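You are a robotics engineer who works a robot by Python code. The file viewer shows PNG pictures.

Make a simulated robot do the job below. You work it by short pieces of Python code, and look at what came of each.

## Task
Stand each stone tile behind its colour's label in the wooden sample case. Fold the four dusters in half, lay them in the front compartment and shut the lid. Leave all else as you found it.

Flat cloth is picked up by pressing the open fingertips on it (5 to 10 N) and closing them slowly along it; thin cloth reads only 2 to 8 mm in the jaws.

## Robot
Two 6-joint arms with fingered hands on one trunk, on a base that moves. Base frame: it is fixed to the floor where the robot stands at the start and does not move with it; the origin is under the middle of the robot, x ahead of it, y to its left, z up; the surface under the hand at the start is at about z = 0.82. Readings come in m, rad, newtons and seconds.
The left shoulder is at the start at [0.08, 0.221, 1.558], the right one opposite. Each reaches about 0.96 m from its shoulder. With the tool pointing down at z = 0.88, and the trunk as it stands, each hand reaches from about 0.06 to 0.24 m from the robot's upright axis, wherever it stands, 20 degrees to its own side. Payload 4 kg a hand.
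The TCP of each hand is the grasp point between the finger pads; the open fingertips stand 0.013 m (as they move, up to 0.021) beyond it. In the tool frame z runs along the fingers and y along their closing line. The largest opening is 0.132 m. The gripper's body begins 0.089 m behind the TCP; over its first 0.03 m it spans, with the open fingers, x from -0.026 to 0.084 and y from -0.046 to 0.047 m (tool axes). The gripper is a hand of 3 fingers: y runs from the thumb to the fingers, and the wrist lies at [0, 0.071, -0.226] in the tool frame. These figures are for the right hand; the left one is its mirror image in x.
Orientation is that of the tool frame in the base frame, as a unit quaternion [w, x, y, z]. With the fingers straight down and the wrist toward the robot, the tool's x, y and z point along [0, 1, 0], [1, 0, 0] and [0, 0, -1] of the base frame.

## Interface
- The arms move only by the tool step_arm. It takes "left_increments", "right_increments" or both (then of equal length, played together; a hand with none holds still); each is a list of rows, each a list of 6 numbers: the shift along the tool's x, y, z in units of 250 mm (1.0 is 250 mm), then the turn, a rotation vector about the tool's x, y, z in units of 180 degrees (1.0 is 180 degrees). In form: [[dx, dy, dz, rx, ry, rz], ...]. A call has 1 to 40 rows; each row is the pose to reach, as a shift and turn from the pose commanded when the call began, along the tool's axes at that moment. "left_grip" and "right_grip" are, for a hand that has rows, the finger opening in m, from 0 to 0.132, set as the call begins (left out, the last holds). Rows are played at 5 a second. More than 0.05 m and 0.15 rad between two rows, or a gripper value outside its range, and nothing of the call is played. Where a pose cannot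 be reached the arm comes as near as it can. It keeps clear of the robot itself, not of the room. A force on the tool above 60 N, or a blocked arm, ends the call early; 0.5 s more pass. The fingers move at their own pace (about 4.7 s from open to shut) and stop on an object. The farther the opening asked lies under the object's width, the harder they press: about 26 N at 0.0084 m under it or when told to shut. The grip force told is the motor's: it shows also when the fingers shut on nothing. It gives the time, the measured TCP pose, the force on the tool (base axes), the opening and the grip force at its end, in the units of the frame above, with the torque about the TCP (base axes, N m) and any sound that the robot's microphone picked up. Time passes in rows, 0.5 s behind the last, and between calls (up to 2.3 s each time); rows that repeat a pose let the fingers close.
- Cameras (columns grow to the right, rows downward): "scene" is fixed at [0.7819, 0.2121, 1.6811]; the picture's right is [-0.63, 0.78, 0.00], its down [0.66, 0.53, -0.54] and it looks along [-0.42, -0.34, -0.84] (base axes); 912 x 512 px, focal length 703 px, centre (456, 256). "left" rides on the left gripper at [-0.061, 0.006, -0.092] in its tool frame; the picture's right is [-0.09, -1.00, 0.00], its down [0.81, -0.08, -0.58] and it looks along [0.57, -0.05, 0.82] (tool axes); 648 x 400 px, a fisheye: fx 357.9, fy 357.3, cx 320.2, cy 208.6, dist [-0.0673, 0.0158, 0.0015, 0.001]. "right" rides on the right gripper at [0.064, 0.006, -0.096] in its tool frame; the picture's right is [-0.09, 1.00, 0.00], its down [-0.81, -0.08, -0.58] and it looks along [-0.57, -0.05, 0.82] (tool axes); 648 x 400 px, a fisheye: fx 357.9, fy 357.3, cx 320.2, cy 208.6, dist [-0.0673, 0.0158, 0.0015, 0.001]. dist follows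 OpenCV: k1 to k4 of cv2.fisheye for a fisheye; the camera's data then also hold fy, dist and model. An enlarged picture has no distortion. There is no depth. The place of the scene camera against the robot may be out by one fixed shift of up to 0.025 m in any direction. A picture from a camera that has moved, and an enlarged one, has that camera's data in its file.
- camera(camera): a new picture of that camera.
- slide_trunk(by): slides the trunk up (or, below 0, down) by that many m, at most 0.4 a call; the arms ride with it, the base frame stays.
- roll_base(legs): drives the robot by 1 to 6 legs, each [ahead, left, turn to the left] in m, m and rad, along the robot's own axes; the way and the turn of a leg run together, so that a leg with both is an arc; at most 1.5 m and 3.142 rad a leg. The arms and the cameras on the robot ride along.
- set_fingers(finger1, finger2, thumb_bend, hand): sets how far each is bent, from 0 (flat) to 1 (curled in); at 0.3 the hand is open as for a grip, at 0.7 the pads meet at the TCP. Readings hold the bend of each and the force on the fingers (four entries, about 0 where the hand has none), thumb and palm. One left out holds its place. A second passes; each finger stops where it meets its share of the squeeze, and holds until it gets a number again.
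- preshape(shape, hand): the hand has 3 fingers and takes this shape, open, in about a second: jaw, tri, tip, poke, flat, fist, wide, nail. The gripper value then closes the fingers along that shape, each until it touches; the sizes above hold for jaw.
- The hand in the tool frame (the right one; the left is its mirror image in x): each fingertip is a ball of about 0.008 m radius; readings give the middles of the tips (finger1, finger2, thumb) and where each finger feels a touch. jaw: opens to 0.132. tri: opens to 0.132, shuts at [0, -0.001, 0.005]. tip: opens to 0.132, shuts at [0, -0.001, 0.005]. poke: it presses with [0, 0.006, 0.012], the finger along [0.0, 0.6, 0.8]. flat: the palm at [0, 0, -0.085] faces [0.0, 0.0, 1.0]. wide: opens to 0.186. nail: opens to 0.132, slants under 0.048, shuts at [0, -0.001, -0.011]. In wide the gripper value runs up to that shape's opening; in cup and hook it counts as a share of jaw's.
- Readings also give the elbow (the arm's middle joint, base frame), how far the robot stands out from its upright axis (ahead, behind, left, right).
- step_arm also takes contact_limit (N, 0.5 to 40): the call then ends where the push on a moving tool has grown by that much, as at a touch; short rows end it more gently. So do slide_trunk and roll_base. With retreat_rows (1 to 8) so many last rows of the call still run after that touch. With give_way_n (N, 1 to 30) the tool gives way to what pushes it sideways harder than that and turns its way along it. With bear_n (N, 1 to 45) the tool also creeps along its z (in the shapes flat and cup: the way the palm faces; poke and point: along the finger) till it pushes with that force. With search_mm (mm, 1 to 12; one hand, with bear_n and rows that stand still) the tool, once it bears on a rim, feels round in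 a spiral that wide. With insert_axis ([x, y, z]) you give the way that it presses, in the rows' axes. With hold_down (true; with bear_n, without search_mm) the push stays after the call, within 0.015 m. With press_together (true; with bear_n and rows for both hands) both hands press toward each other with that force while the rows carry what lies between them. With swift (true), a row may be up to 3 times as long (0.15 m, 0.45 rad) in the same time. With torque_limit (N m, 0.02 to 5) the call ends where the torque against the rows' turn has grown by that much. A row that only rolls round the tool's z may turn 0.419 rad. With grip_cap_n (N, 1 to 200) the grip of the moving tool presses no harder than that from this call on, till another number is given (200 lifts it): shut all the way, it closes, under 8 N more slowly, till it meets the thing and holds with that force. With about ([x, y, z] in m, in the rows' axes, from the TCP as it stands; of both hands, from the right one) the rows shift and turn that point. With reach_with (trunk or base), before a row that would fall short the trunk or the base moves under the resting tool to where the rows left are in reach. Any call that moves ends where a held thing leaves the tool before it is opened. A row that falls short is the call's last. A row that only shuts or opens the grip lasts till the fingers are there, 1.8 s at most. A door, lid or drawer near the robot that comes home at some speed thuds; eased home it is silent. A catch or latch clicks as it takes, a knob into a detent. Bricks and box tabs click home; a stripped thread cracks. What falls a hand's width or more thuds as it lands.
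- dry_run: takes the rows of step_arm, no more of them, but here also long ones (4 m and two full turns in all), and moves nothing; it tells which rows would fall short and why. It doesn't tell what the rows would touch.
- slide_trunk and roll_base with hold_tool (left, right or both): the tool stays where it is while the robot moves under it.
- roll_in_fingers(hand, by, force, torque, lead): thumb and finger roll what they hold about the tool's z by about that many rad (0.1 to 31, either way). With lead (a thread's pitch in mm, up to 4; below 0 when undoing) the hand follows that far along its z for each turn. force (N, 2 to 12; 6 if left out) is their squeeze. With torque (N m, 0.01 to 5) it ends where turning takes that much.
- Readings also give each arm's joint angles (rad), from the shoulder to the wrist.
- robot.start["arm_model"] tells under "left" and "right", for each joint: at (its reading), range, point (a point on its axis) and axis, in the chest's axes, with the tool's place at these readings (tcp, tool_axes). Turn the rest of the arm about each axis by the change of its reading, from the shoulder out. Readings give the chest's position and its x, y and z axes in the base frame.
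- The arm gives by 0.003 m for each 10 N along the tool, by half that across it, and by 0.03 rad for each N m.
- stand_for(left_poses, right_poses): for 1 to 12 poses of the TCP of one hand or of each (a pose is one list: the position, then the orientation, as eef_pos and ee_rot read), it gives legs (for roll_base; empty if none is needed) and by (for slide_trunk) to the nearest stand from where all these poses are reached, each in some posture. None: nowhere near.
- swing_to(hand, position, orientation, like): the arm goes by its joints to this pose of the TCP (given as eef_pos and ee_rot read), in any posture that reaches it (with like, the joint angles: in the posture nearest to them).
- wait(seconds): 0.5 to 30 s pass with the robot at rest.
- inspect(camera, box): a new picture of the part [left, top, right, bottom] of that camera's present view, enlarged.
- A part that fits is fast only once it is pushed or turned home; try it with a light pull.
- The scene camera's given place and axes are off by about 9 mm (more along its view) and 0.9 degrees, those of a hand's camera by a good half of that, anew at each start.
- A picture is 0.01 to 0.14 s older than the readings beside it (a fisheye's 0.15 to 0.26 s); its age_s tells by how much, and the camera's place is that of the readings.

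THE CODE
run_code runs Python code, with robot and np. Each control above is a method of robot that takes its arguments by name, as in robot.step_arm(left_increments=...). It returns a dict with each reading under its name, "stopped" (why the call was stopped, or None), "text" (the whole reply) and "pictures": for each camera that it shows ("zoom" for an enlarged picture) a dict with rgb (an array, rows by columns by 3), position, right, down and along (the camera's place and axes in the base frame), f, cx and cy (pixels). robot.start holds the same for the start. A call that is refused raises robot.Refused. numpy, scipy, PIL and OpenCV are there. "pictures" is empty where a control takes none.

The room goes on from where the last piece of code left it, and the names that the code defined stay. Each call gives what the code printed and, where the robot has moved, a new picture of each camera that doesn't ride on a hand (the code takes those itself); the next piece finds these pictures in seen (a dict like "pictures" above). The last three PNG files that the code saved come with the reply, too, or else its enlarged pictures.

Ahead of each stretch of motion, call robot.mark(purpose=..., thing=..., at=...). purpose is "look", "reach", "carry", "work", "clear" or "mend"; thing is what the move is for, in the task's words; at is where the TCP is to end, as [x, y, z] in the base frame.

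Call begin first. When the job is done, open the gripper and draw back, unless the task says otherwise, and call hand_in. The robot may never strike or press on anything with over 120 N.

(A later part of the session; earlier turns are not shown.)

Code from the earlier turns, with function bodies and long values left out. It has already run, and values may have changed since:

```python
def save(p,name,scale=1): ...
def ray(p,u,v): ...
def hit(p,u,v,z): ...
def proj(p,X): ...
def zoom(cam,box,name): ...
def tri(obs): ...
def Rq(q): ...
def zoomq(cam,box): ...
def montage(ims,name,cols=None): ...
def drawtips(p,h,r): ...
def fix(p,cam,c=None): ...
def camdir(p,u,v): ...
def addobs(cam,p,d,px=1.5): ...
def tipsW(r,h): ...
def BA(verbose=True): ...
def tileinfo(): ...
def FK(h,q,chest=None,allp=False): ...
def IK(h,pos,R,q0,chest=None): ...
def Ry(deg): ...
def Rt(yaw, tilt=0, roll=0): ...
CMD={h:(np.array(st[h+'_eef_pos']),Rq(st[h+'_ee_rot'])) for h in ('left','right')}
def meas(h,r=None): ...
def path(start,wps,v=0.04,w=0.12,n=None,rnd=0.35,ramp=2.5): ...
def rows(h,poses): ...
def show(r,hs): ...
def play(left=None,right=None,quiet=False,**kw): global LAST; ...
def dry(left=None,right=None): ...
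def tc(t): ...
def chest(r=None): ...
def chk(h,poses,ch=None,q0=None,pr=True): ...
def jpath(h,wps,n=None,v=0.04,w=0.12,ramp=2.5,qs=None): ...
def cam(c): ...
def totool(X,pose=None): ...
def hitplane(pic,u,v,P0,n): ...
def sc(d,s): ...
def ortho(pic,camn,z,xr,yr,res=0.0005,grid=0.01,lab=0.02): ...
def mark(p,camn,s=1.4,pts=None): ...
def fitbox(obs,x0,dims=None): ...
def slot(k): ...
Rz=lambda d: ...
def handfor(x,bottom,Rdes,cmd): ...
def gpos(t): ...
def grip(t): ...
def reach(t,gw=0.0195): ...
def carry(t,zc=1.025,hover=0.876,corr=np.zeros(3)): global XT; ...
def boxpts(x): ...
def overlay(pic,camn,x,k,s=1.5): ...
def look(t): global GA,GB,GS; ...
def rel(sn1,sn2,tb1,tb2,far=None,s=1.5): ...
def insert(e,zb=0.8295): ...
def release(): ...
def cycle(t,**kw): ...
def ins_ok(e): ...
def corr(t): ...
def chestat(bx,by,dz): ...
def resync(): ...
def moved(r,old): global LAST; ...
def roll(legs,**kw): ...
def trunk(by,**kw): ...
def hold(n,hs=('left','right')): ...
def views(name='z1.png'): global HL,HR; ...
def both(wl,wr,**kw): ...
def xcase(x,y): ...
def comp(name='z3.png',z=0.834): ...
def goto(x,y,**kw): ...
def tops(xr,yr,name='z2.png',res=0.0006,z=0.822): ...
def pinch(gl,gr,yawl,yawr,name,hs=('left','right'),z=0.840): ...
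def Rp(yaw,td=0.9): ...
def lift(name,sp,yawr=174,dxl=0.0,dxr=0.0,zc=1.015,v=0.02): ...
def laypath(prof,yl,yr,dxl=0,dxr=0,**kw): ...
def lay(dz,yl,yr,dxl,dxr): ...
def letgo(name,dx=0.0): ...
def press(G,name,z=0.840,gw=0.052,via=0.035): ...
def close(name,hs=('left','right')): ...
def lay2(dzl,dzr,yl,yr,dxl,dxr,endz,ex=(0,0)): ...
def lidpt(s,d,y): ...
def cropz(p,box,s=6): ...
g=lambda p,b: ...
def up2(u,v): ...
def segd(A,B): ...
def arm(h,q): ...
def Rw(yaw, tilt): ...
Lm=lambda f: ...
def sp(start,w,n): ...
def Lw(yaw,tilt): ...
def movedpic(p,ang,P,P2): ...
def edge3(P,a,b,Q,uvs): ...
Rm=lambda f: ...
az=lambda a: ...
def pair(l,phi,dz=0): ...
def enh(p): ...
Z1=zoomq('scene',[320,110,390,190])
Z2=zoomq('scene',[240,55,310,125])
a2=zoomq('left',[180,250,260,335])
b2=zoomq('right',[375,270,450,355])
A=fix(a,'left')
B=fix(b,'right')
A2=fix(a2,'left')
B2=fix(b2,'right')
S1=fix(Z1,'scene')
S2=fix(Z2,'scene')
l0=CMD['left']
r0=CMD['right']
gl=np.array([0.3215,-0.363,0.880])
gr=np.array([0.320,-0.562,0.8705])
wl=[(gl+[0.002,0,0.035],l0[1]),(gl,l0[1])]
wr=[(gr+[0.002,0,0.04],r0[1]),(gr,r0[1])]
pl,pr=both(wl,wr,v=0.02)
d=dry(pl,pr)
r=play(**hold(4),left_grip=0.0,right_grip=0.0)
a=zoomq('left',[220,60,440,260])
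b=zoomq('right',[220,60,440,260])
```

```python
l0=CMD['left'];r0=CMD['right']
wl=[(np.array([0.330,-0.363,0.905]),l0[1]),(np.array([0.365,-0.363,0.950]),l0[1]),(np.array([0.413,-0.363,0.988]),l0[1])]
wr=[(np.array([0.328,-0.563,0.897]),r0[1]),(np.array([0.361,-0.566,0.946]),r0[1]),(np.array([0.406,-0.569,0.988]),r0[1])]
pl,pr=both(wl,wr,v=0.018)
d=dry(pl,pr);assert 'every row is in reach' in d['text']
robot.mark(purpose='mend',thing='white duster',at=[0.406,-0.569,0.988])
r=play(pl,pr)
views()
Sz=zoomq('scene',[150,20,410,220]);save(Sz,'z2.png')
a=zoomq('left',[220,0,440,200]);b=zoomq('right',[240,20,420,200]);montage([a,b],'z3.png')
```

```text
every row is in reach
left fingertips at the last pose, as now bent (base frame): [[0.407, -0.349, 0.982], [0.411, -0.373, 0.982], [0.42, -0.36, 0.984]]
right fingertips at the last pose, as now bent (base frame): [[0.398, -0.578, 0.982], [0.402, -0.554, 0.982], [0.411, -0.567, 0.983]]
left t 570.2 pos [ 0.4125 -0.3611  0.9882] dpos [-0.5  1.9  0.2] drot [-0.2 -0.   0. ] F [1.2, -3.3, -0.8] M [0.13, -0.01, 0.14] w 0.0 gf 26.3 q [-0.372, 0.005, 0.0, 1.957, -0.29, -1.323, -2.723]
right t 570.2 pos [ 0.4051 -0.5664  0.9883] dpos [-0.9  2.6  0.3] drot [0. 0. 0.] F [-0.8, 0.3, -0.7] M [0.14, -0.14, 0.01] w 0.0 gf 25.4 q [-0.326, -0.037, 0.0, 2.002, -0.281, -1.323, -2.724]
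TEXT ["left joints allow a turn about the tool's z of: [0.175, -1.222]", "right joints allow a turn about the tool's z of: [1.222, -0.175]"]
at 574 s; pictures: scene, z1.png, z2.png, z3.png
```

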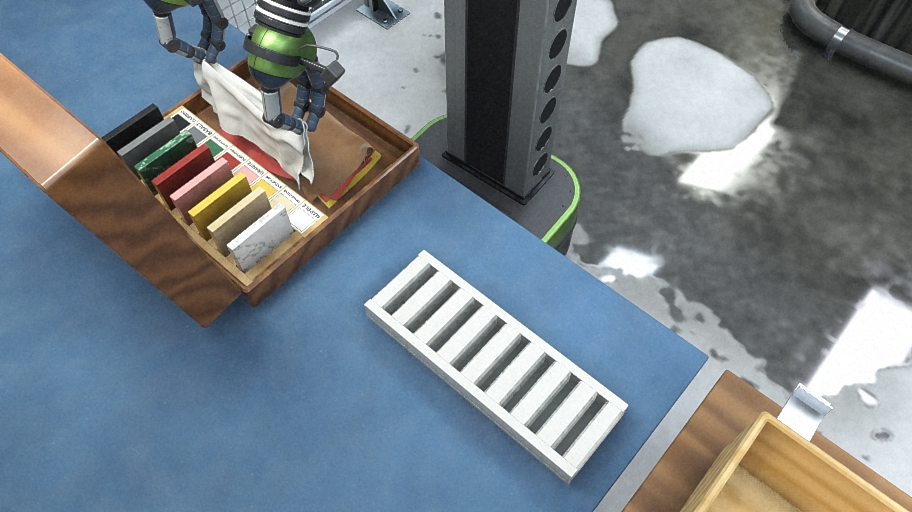

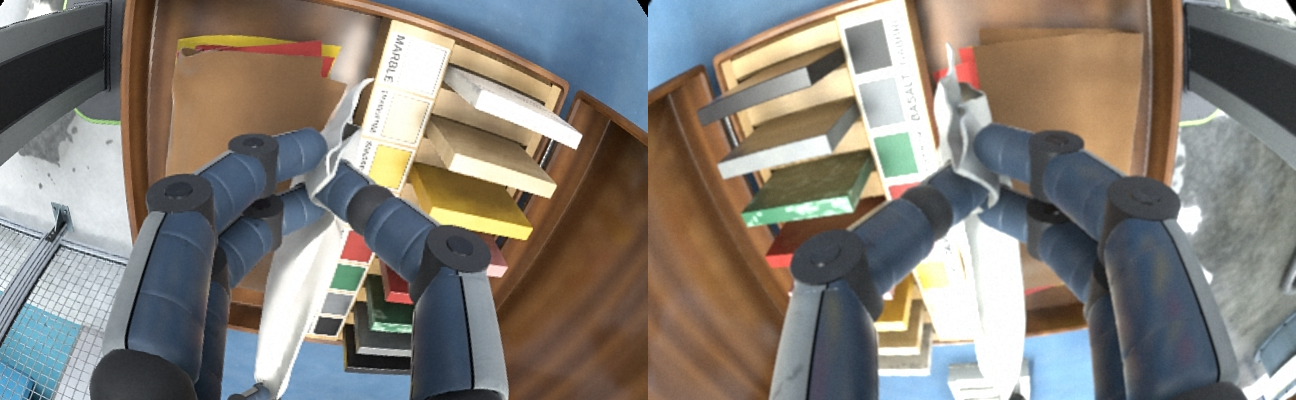

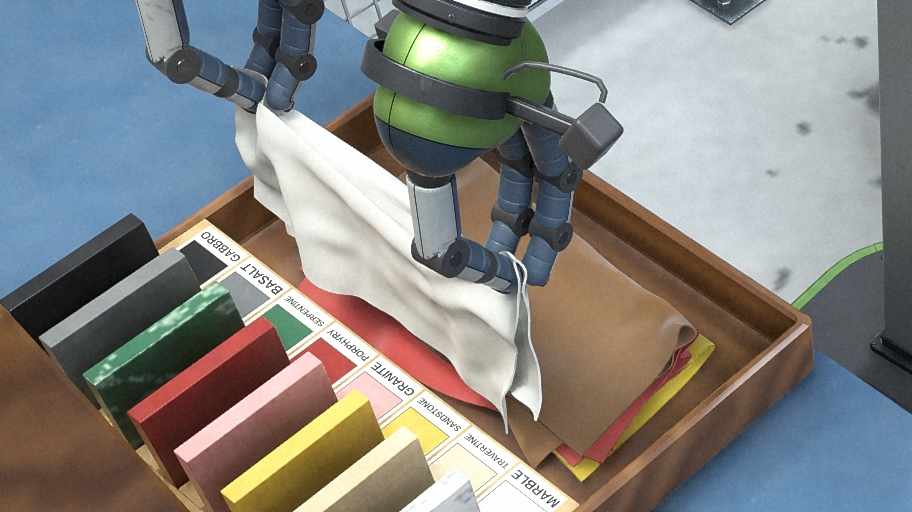

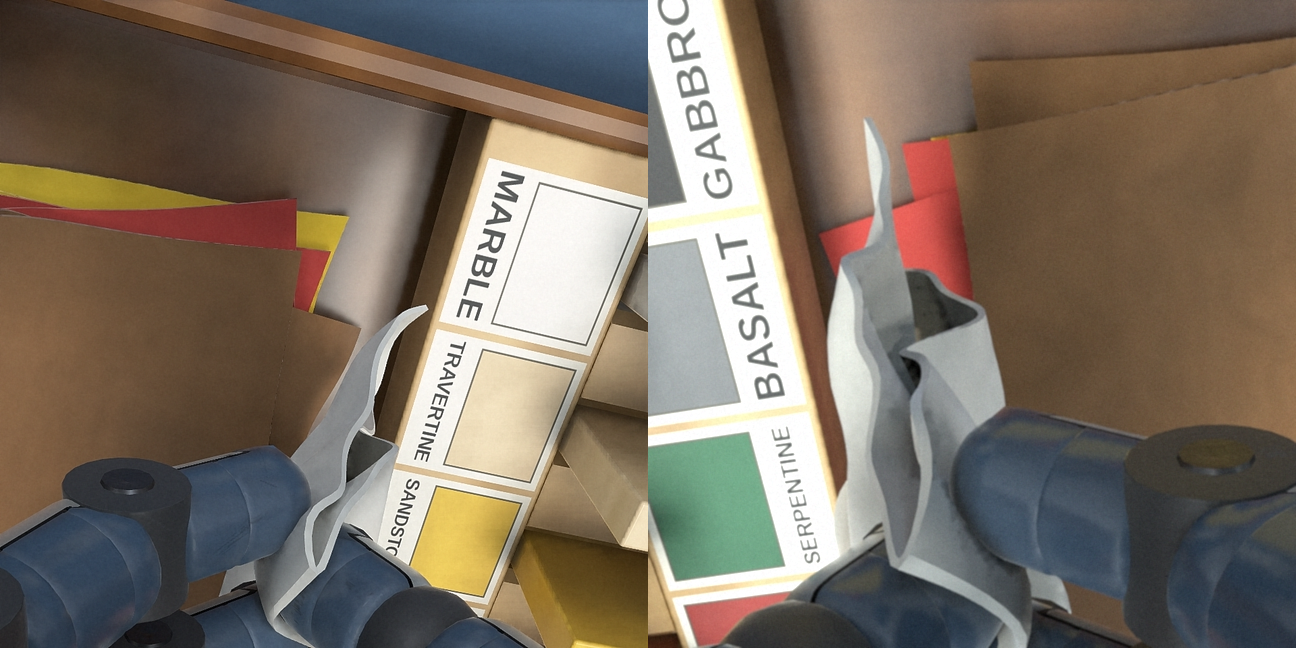

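```python
a=zoomq('left',[300,60,400,190]);b=zoomq('right',[270,30,360,170]);montage([a,b],'z3.png')
Z1=zoomq('scene',[270,115,335,200]);Z2=zoomq('scene',[175,50,240,135]);montage([Z1,Z2],'z1.png')
a2=zoomq('left',[220,200,360,400]);b2=zoomq('right',[270,200,420,400]);montage([a2,b2],'z2.png')
```

```text
at 580 s; pictures: z3.png, z1.png, z2.png
```

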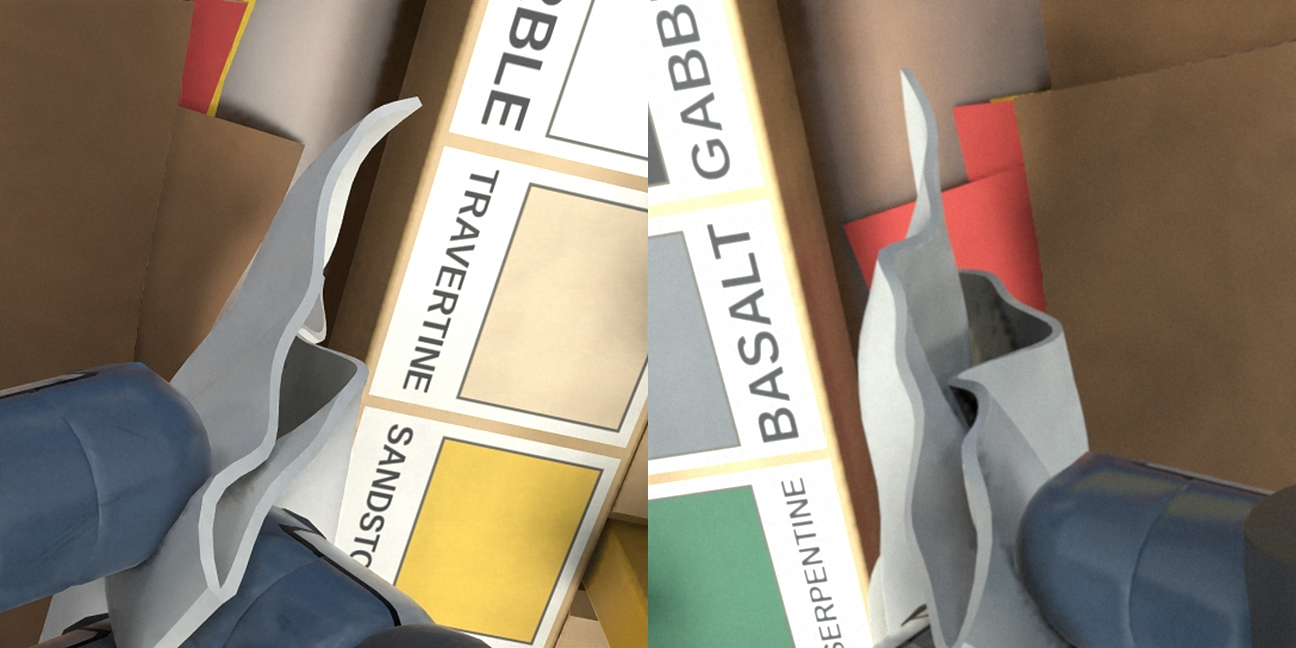

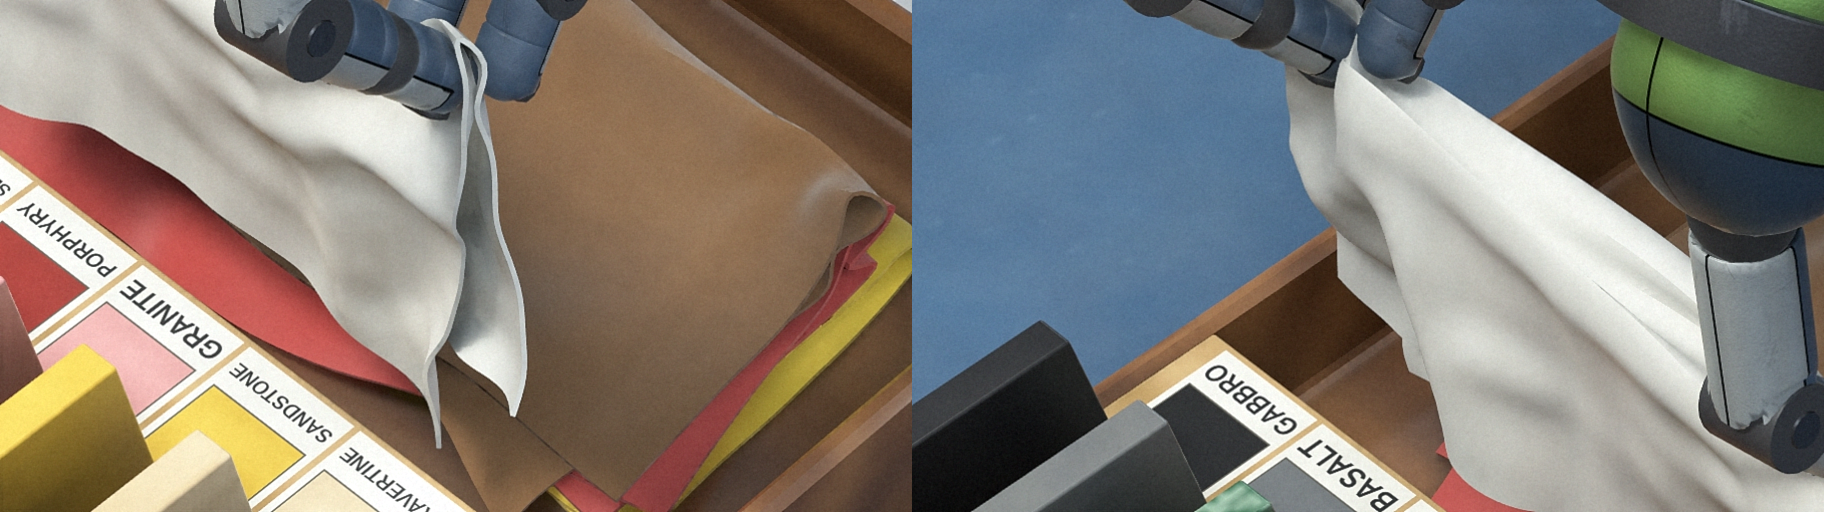

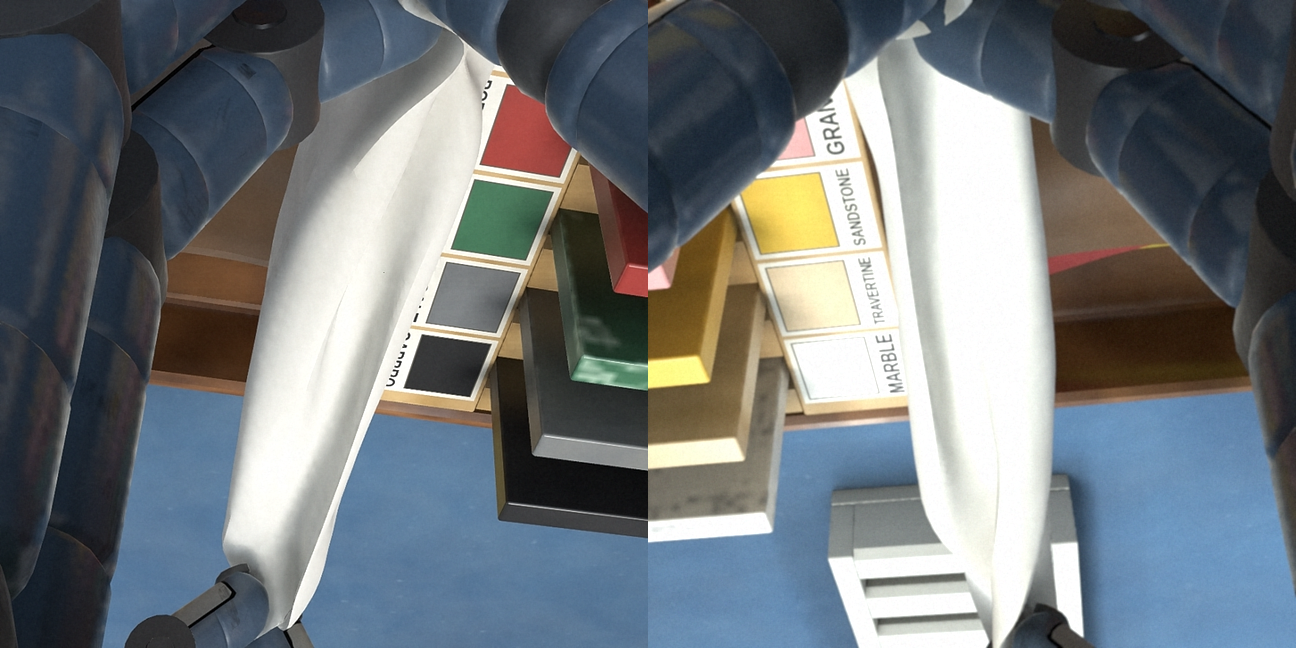

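```python
A=fix(a,'left');B=fix(b,'right');S1=fix(Z1,'scene');S2=fix(Z2,'scene')
print('L near',tri([(A,420,100),(S1,514,416)]))
print('L far',tri([(A,325,275),(S1,439,448)]), tri([(A,420,100),(S1,439,448)]))
print('R far',tri([(B,905-648,70),(S2,1338-912,277)]))
print('R near?',tri([(B,960-648,272),(S2,1408-912,370)]))
for nm,(u,v) in dict(near=(958-648,272),bend=(1060-648,328),kink=(955-648,380)).items():
    o,d=ray(B,u,v)
    print(nm,[ (o+d*(z-o[2])/d[2]).round(3).tolist() for z in (0.93,0.91,0.89,0.87)])
```

```text
L near (array([ 0.43846652, -0.33667391,  0.90438775]), [0.1, 0.1])
L far (array([ 0.43860654, -0.3713549 ,  0.86503487]), [0.3, 0.3]) (array([ 0.44616051, -0.34565812,  0.89100948]), [7.9, 7.9])
R far (array([ 0.41544507, -0.60224332,  0.89111625]), [0.2, 0.2])
R near? (array([ 0.41722371, -0.57494631,  0.87785879]), [2.5, 2.5])
near [[0.411, -0.587, 0.93], [0.413, -0.582, 0.91], [0.414, -0.577, 0.89], [0.416, -0.572, 0.87]]
bend [[0.401, -0.579, 0.93], [0.402, -0.573, 0.91], [0.402, -0.567, 0.89], [0.402, -0.561, 0.87]]
kink [[0.414, -0.576, 0.93], [0.416, -0.569, 0.91], [0.418, -0.563, 0.89], [0.42, -0.556, 0.87]]
at 580 s; pictures: none, as the robot has not moved
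```

```python
l0=CMD['left'];r0=CMD['right']
wl=[(np.array([x,-0.364,z]),l0[1]) for x,z in [(0.408,0.955),(0.397,0.928),(0.375,0.912),(0.354,0.893),(0.338,0.873)]]
wr=[(np.array([x,-0.570,z]),r0[1]) for x,z in [(0.404,0.962),(0.394,0.938),(0.370,0.917),(0.345,0.891),(0.324,0.865)]]
def sync(wl,wr,n):
    return sp(CMD['left'],wl,n),sp(CMD['right'],wr,n)
pl,pr=sync(wl,wr,14)
d=dry(pl,pr);assert 'every row is in reach' in d['text']
robot.mark(purpose='carry',thing='white duster',at=[0.324,-0.570,0.865])
r=play(pl,pr);views();save(zoomq('scene',[180,40,430,240]),'z2.png');comp(z=0.847)
```

```text
every row is in reach
left fingertips at the last pose, as now bent (base frame): [[0.332, -0.35, 0.867], [0.336, -0.374, 0.867], [0.344, -0.361, 0.869]]
right fingertips at the last pose, as now bent (base frame): [[0.316, -0.579, 0.859], [0.32, -0.555, 0.859], [0.33, -0.568, 0.86]]
left t 586.6 pos [ 0.3378 -0.3621  0.8729] dpos [-0.2  1.9 -0.1] drot [-0.1 -0.1 -0. ] F [1.7, -3.9, -0.6] M [0.19, 0.09, 0.14] w 0.0 gf 25.7 q [-0.463, -0.208, 0.0, 1.829, -0.391, -1.031, -2.51]
right t 586.6 pos [ 0.3237 -0.5681  0.865 ] dpos [-0.3  1.9  0. ] drot [0. 0. 0.] F [0.0, 1.6, -0.3] M [0.01, -0.06, 0.03] w 0.0 gf 26.0 q [-0.415, -0.271, 0.0, 1.859, -0.391, -0.995, -2.501]
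TEXT ["left joints allow a turn about the tool's z of: [0.349, -1.571]", "right joints allow a turn about the tool's z of: [1.571, -0.349]"]
at 590 s; pictures: scene, z1.png, z2.png, z3.png
```

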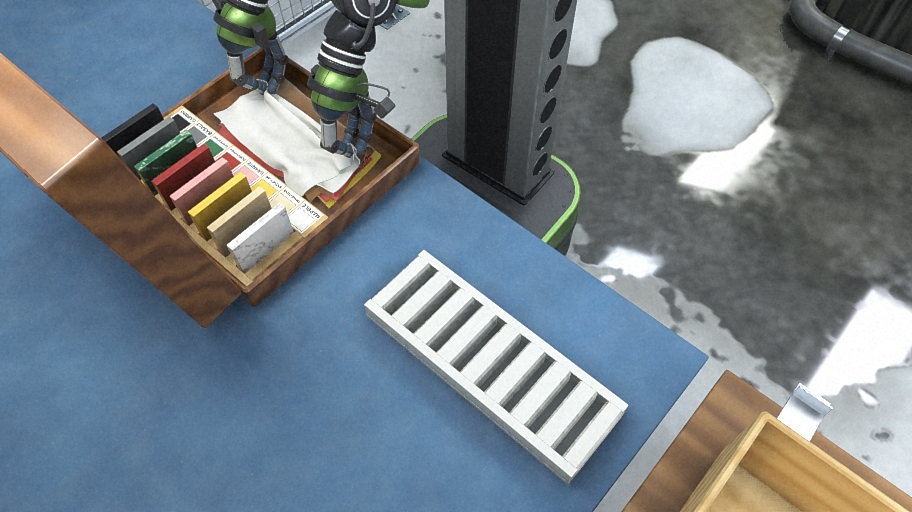

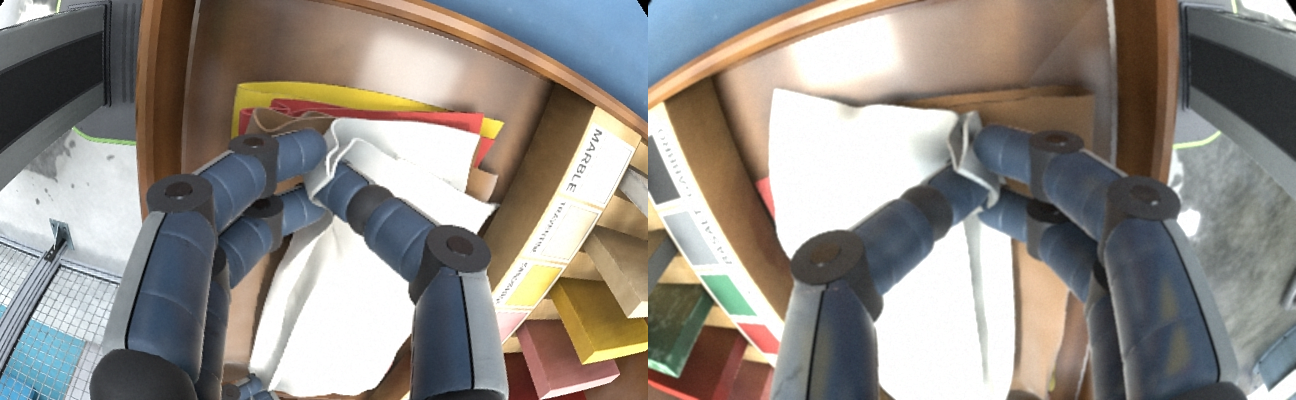

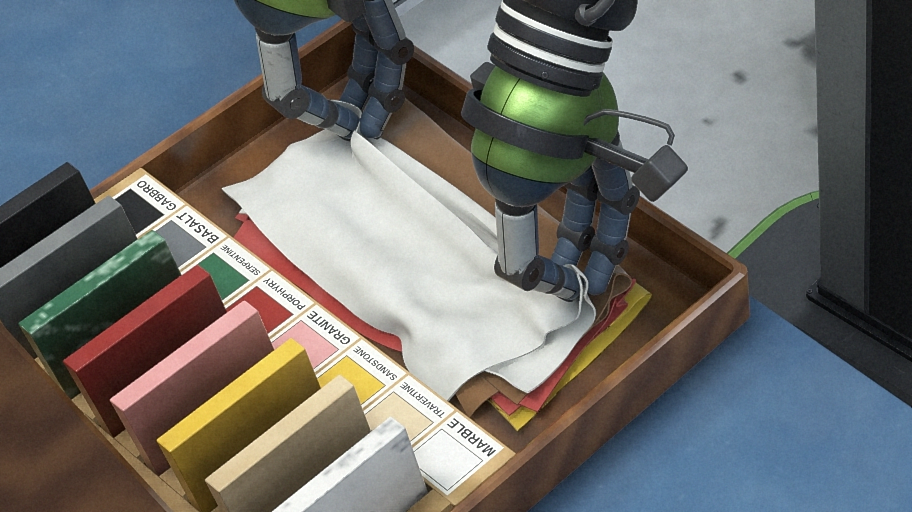

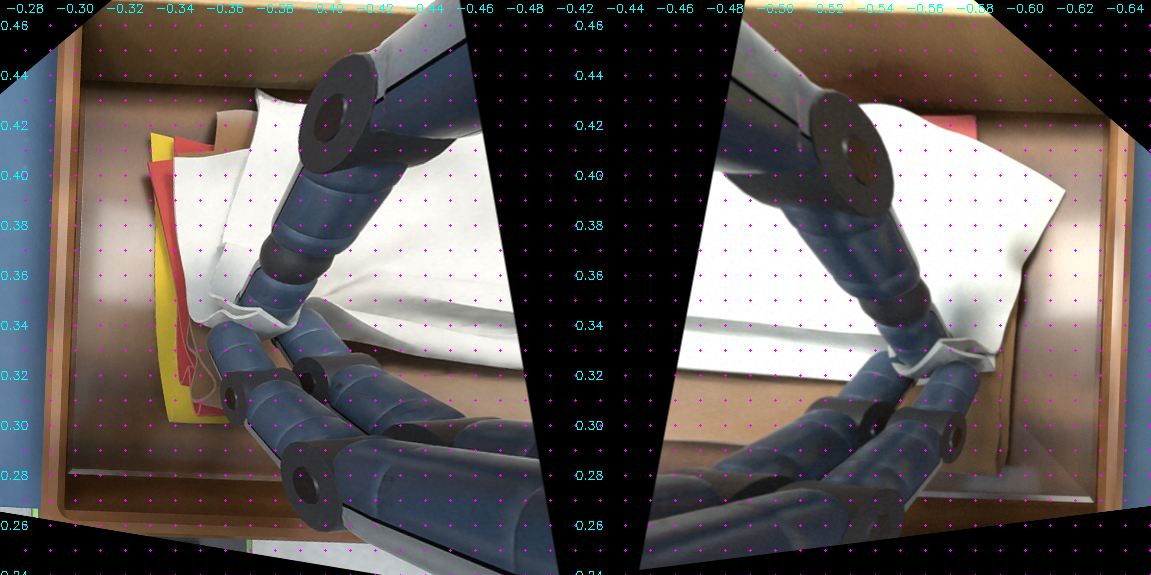

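```python
a=zoomq('left',[320,90,520,240]);b=zoomq('right',[100,70,340,240]);montage([a,b],'z3.png')
Z1=zoomq('scene',[275,135,375,210]);save(Z1,'z1.png')
Z2=zoomq('scene',[205,70,305,150]);save(Z2,'z2.png')
```

```text
at 595 s; pictures: z3.png, z1.png, z2.png
```

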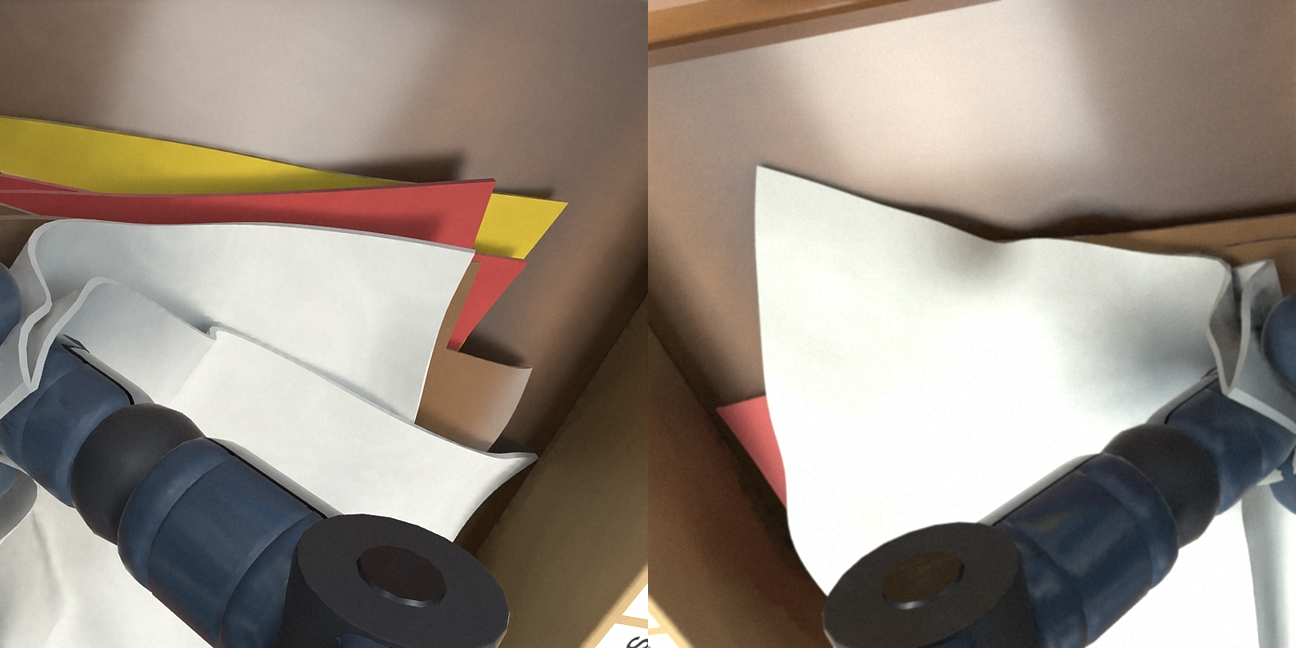

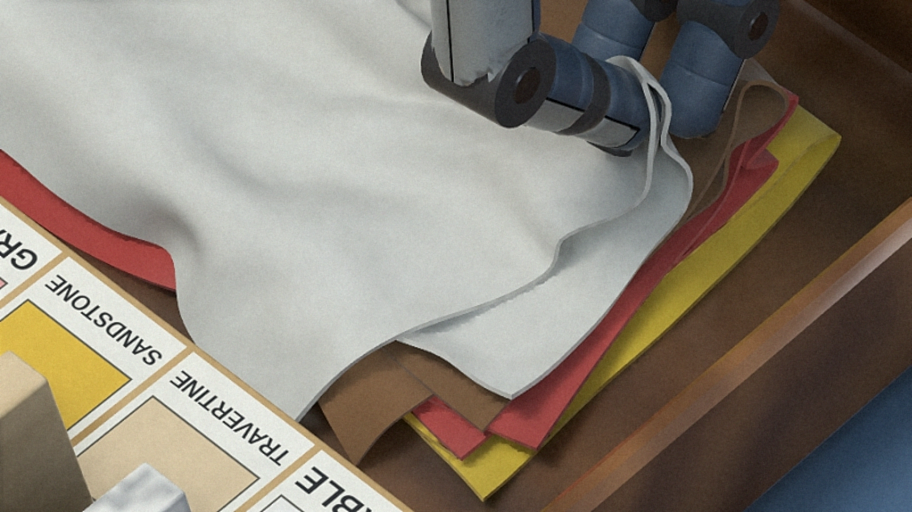

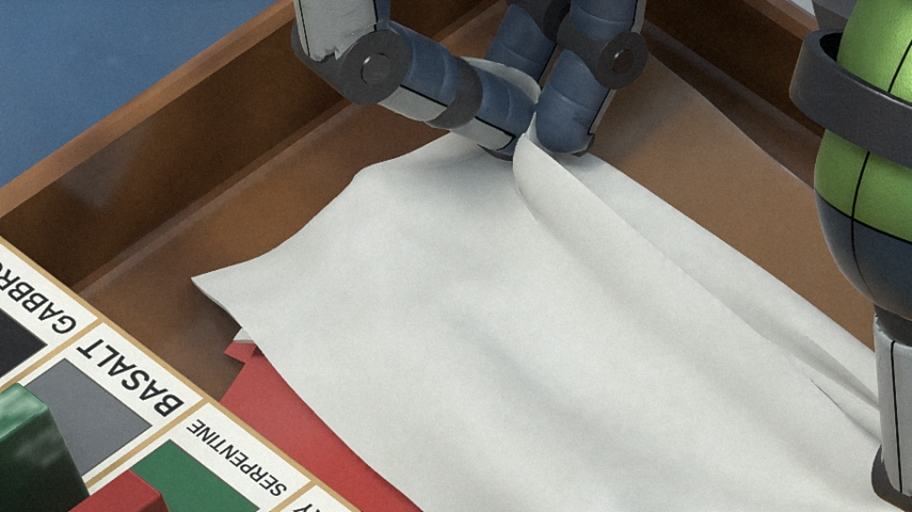

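```python
A=fix(a,'left');B=fix(b,'right');S1=fix(Z1,'scene');S2=fix(Z2,'scene')
print('L bot corner',tri([(A,474,252),(S1,512,399)]))
print('L top kink',tri([(A,216,330),(S1,560,243)]))
print('L top foot',tri([(A,100,282),(S1,640,205)]))
print('L top edge/cross',tri([(A,416,423),(S1,397,340)]))
print('L top corner',tri([(A,538,456),(S1,298,422)]))
print('tan bottom corner',tri([(A,531,368),(S1,357,467)]))
print('R top corner',tri([(B,757-648,165),(S2,191,277)]))
for z in (0.836,0.840,0.844):
    o,d=ray(S2,233,340);print(z,(o+d*(z-o[2])/d[2]).round(4))
o,d=ray(S1,168,250);print('hump',[(o+d*(z-o[2])/d[2]).round(3).tolist() for z in (0.85,0.86,0.87)])
```

```text
L bot corner (array([ 0.40611808, -0.33904048,  0.84898957]), [0.0, 0.0])
L top kink (array([ 0.37090088, -0.35650426,  0.85436244]), [0.9, 0.9])
L top foot (array([ 0.35182547, -0.35137954,  0.85402917]), [0.1, 0.1])
L top edge/cross (array([ 0.41028865, -0.3690937 ,  0.8492325 ]), [0.6, 0.6])
L top corner (array([ 0.43735653, -0.37398822,  0.84402874]), [0.1, 0.1])
tan bottom corner (array([ 0.4340927 , -0.36165012,  0.83490003]), [0.0, 0.0])
R top corner (array([ 0.40231323, -0.61511373,  0.83474173]), [0.7, 0.7])
0.836 [ 0.411  -0.5896  0.836 ]
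0.84 [ 0.4128 -0.5858  0.84  ]
0.844 [ 0.4146 -0.582   0.844 ]
hump [[0.424, -0.427, 0.85], [0.429, -0.419, 0.86], [0.433, -0.411, 0.87]]
at 595 s; pictures: none, as the robot has not moved
```

```python
l0=CMD['left']
robot.mark(purpose='clear',thing='white duster',at=[0.335,-0.366,0.905])
o=[np.array(v) for v in ([-0.001,0,0.0],[-0.003,0,0.001],[-0.006,0,0.003],[-0.008,0,0.008],[-0.008,0,0.016],[-0.006,-0.001,0.026],[0.0,-0.003,0.033])]
r=play(left=[(l0[0]+d,l0[1]) for d in o],left_grip=0.022)
views()
save(zoomq('scene',[275,115,395,210]),'z2.png')
a=zoomq('left',[220,40,500,240]);save(a,'z3.png')
```

```text
left t 597.7 pos [ 0.3373 -0.3648  0.9058] dpos [-0.7  2.2 -0.2] drot [-0.1 -0.1 -0. ] F [1.4, -1.8, -1.1] M [0.1, 0.01, 0.12] w 0.0224 gf 0.1 q [-0.471, -0.208, 0.0, 1.925, -0.379, -1.124, -2.541]
TEXT ["left joints allow a turn about the tool's z of: [0.349, -1.396]"]
at 601 s; pictures: scene, z1.png, z2.png, z3.png
```

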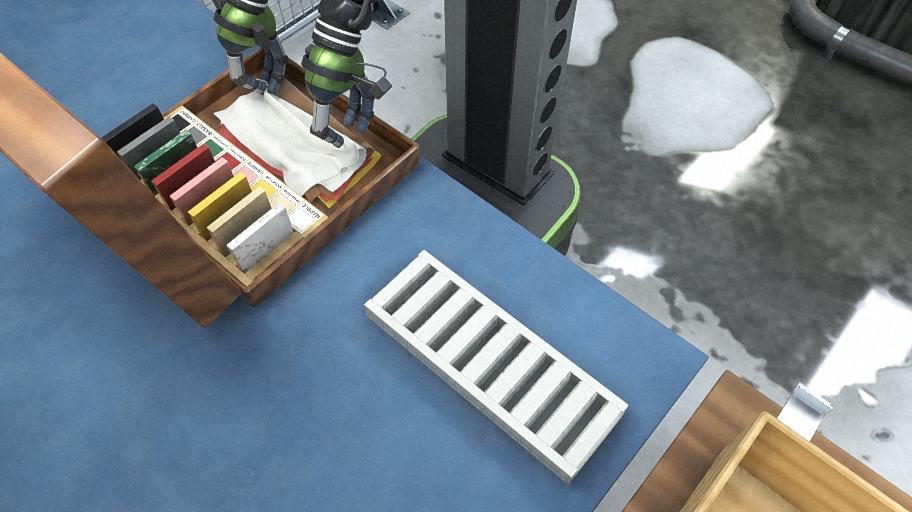

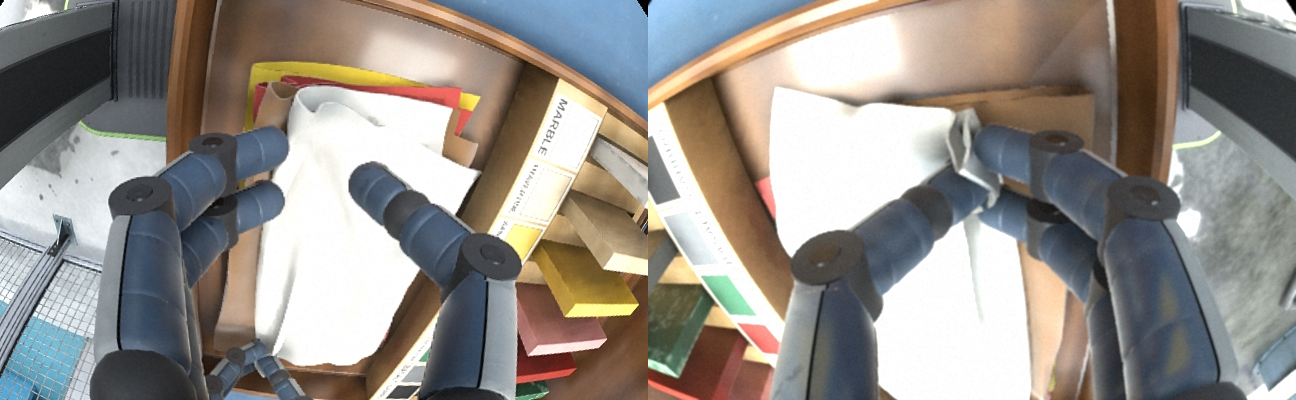

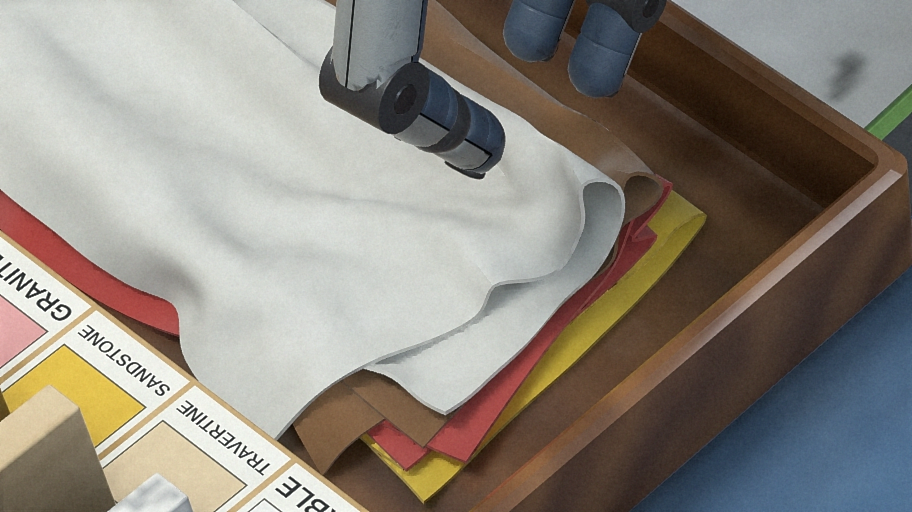

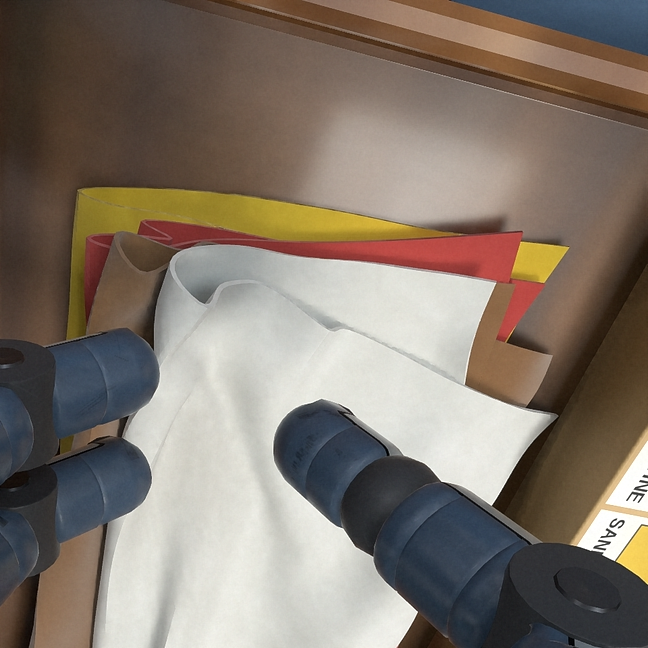

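```python
Zs=zoomq('scene',[275,115,395,210])
X,e=tri([(fix(a,'left'),587,587),(fix(Zs,'scene'),404,97)])
p,R=meas('left');print('knuckle',X,e,(R.T@(X-p)).round(4))
```

```text
knuckle [ 0.38510549 -0.35303167  0.95052315] [0.6, 0.6] [-0.0081 -0.0486 -0.0447]
at 604 s; pictures: 860_zoom.png
```

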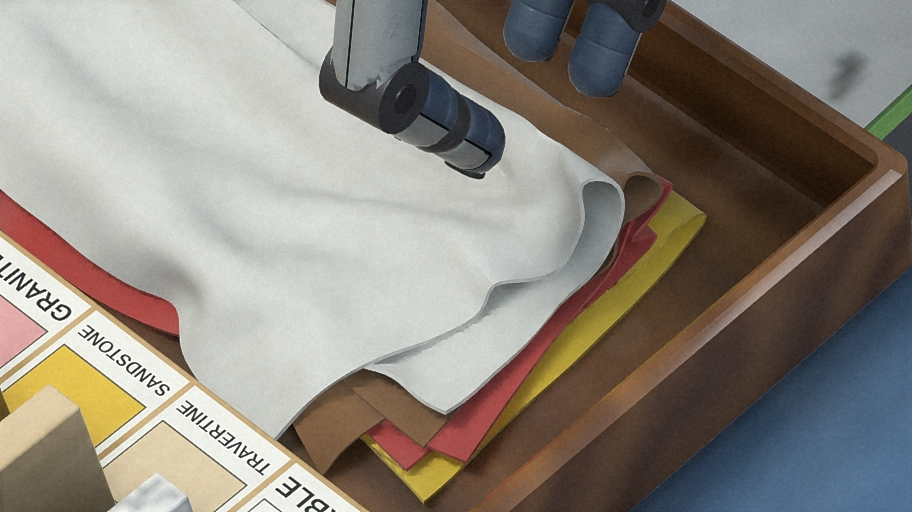

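```python
l0=CMD['left']
g=np.array([0.389,-0.393,0.857])
pl=path(l0,[(g+[-0.012,0.004,0.040],l0[1]),(g+[0,0,0.018],l0[1]),(g,l0[1])],v=0.018)
d=dry(pl);assert 'every row is in reach' in d['text']
robot.mark(purpose='mend',thing='white duster',at=[float(v) for v in g])
r0=play(left=pl,left_grip=0.012)
r=play(left=[CMD['left']]*4,bear_n=2)
print(np.array(r['left_force'])-r0['left_force'],tipsW(r,'left').round(4),r['left_finger forces'])
views()
save(zoomq('scene',[275,115,395,210]),'z2.png')
a=zoomq('left',[120,40,480,260]);save(a,'z3.png')
```

```text
every row is in reach
left fingertips at the last pose, as now bent (base frame): [[0.369, -0.38, 0.852], [0.371, -0.404, 0.852], [0.41, -0.389, 0.853]]
left t 609.0 pos [ 0.3881 -0.3911  0.8574] dpos [-0.9  1.9  0.4] drot [-0.1 -0.1 -0. ] F [1.9, -1.8, 0.1] M [0.1, 0.1, 0.13] w 0.0127 gf 0.1 q [-0.475, -0.052, 0.0, 1.634, -0.408, -0.998, -2.48]
TEXT ["left joints allow a turn about the tool's z of: [0.349, -1.745]"]
left t 610.5 pos [ 0.3885 -0.391   0.8545] dpos [0. 0. 0.] drot [0. 0. 0.] F [2.2, -2.1, 1.0] M [0.12, 0.15, 0.14] w 0.0127 gf 0.0 q [-0.473, -0.051, 0.0, 1.623, -0.41, -0.99, -2.475]
TEXT ["left joints allow a turn about the tool's z of: [0.349, -1.745]"]
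[ 0.3 -0.3  0.9] [[ 0.3731 -0.3802  0.8496]
 [ 0.3752 -0.4044  0.8491]
 [ 0.4032 -0.3902  0.8512]] [0.0, 0.0, 0.1, 0.0, 0.0, 0.0]
at 613 s; pictures: scene, z1.png, z2.png, z3.png
```

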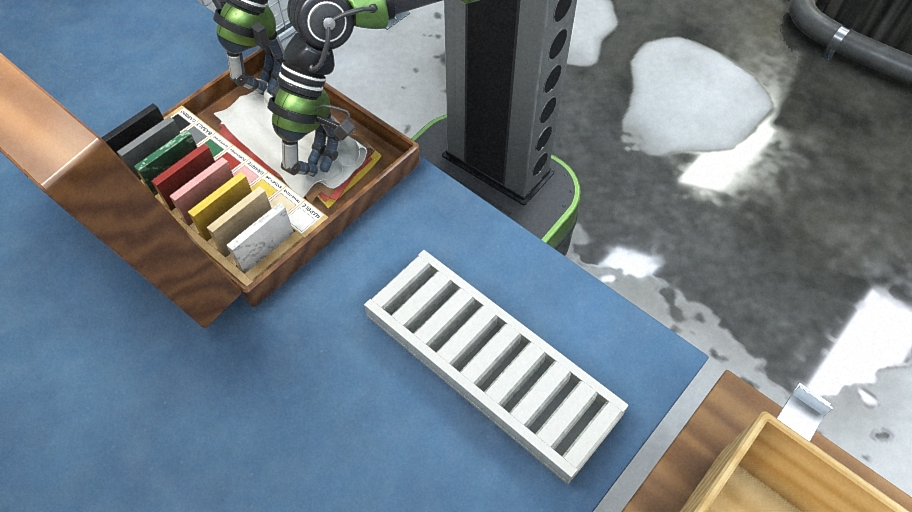

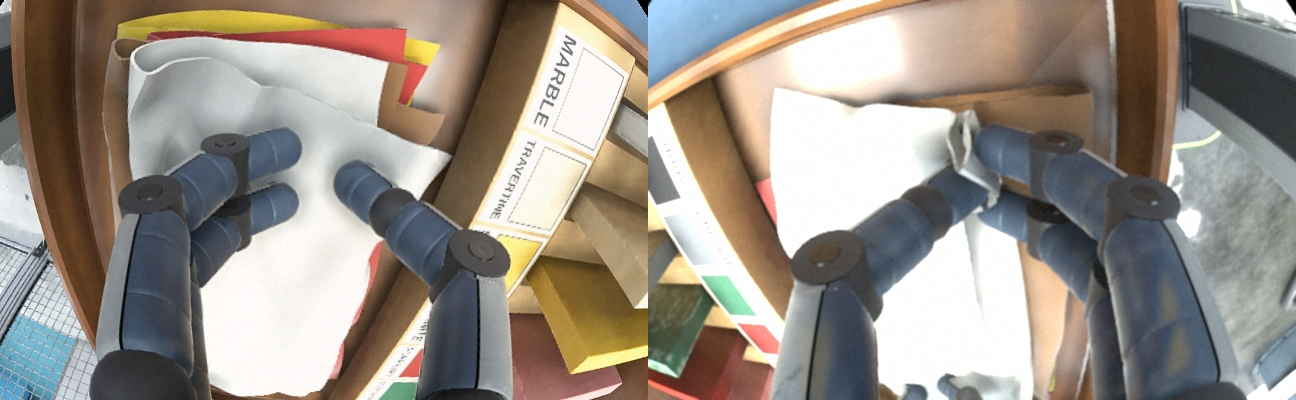

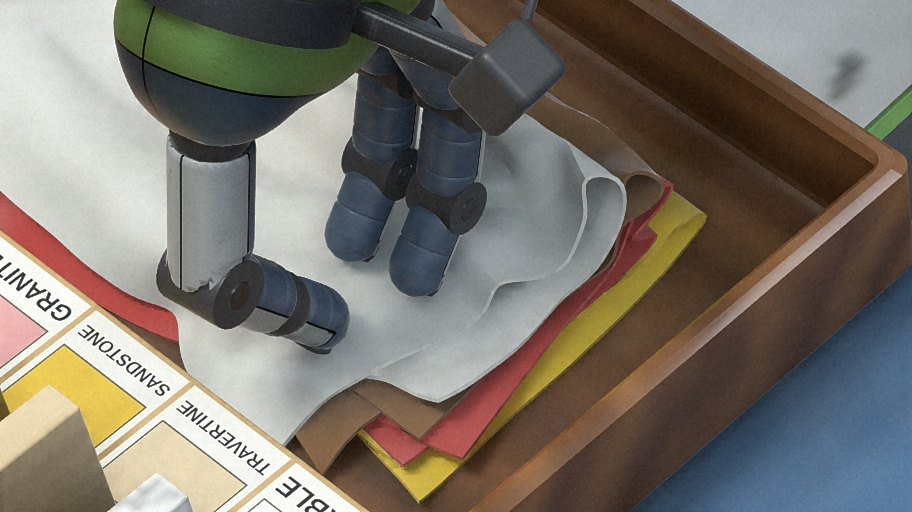

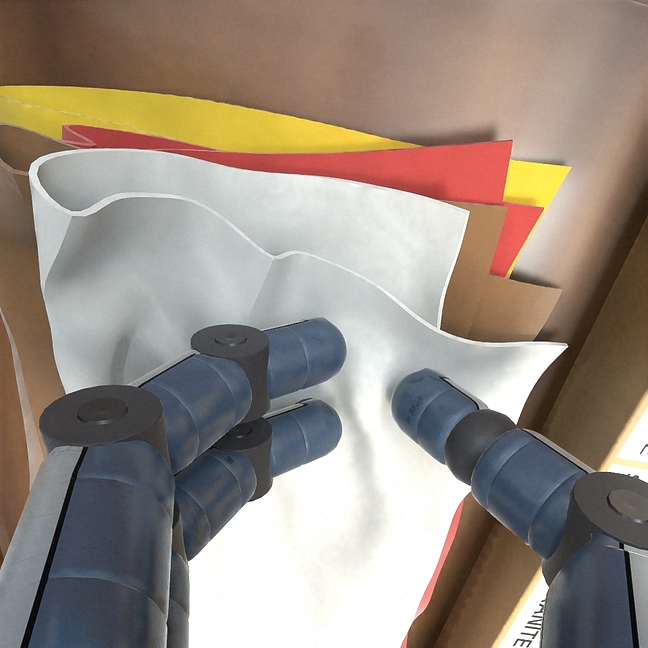

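```python
l0=CMD['left']
e=l0[0]+[-0.012,0.005,0.0]
robot.mark(purpose='work',thing='white duster',at=[float(v) for v in e])
r=play(left=path(l0,[(e,l0[1])],n=4,ramp=1))
views()
save(zoomq('scene',[275,115,395,210]),'z2.png')
a=zoomq('left',[120,40,480,260]);save(a,'z3.png')
```

```text
left t 615.2 pos [ 0.3769 -0.3865  0.8547] dpos [ 0.4 -0.5  0.2] drot [0. 0. 0.] F [2.2, -2.1, 0.1] M [0.15, 0.16, 0.14] w 0.013 gf 0.0 q [-0.476, -0.084, 0.0, 1.658, -0.412, -0.993, -2.473]
TEXT ["left joints allow a turn about the tool's z of: [0.349, -1.745]"]
at 618 s; pictures: scene, z1.png, z2.png, z3.png
```

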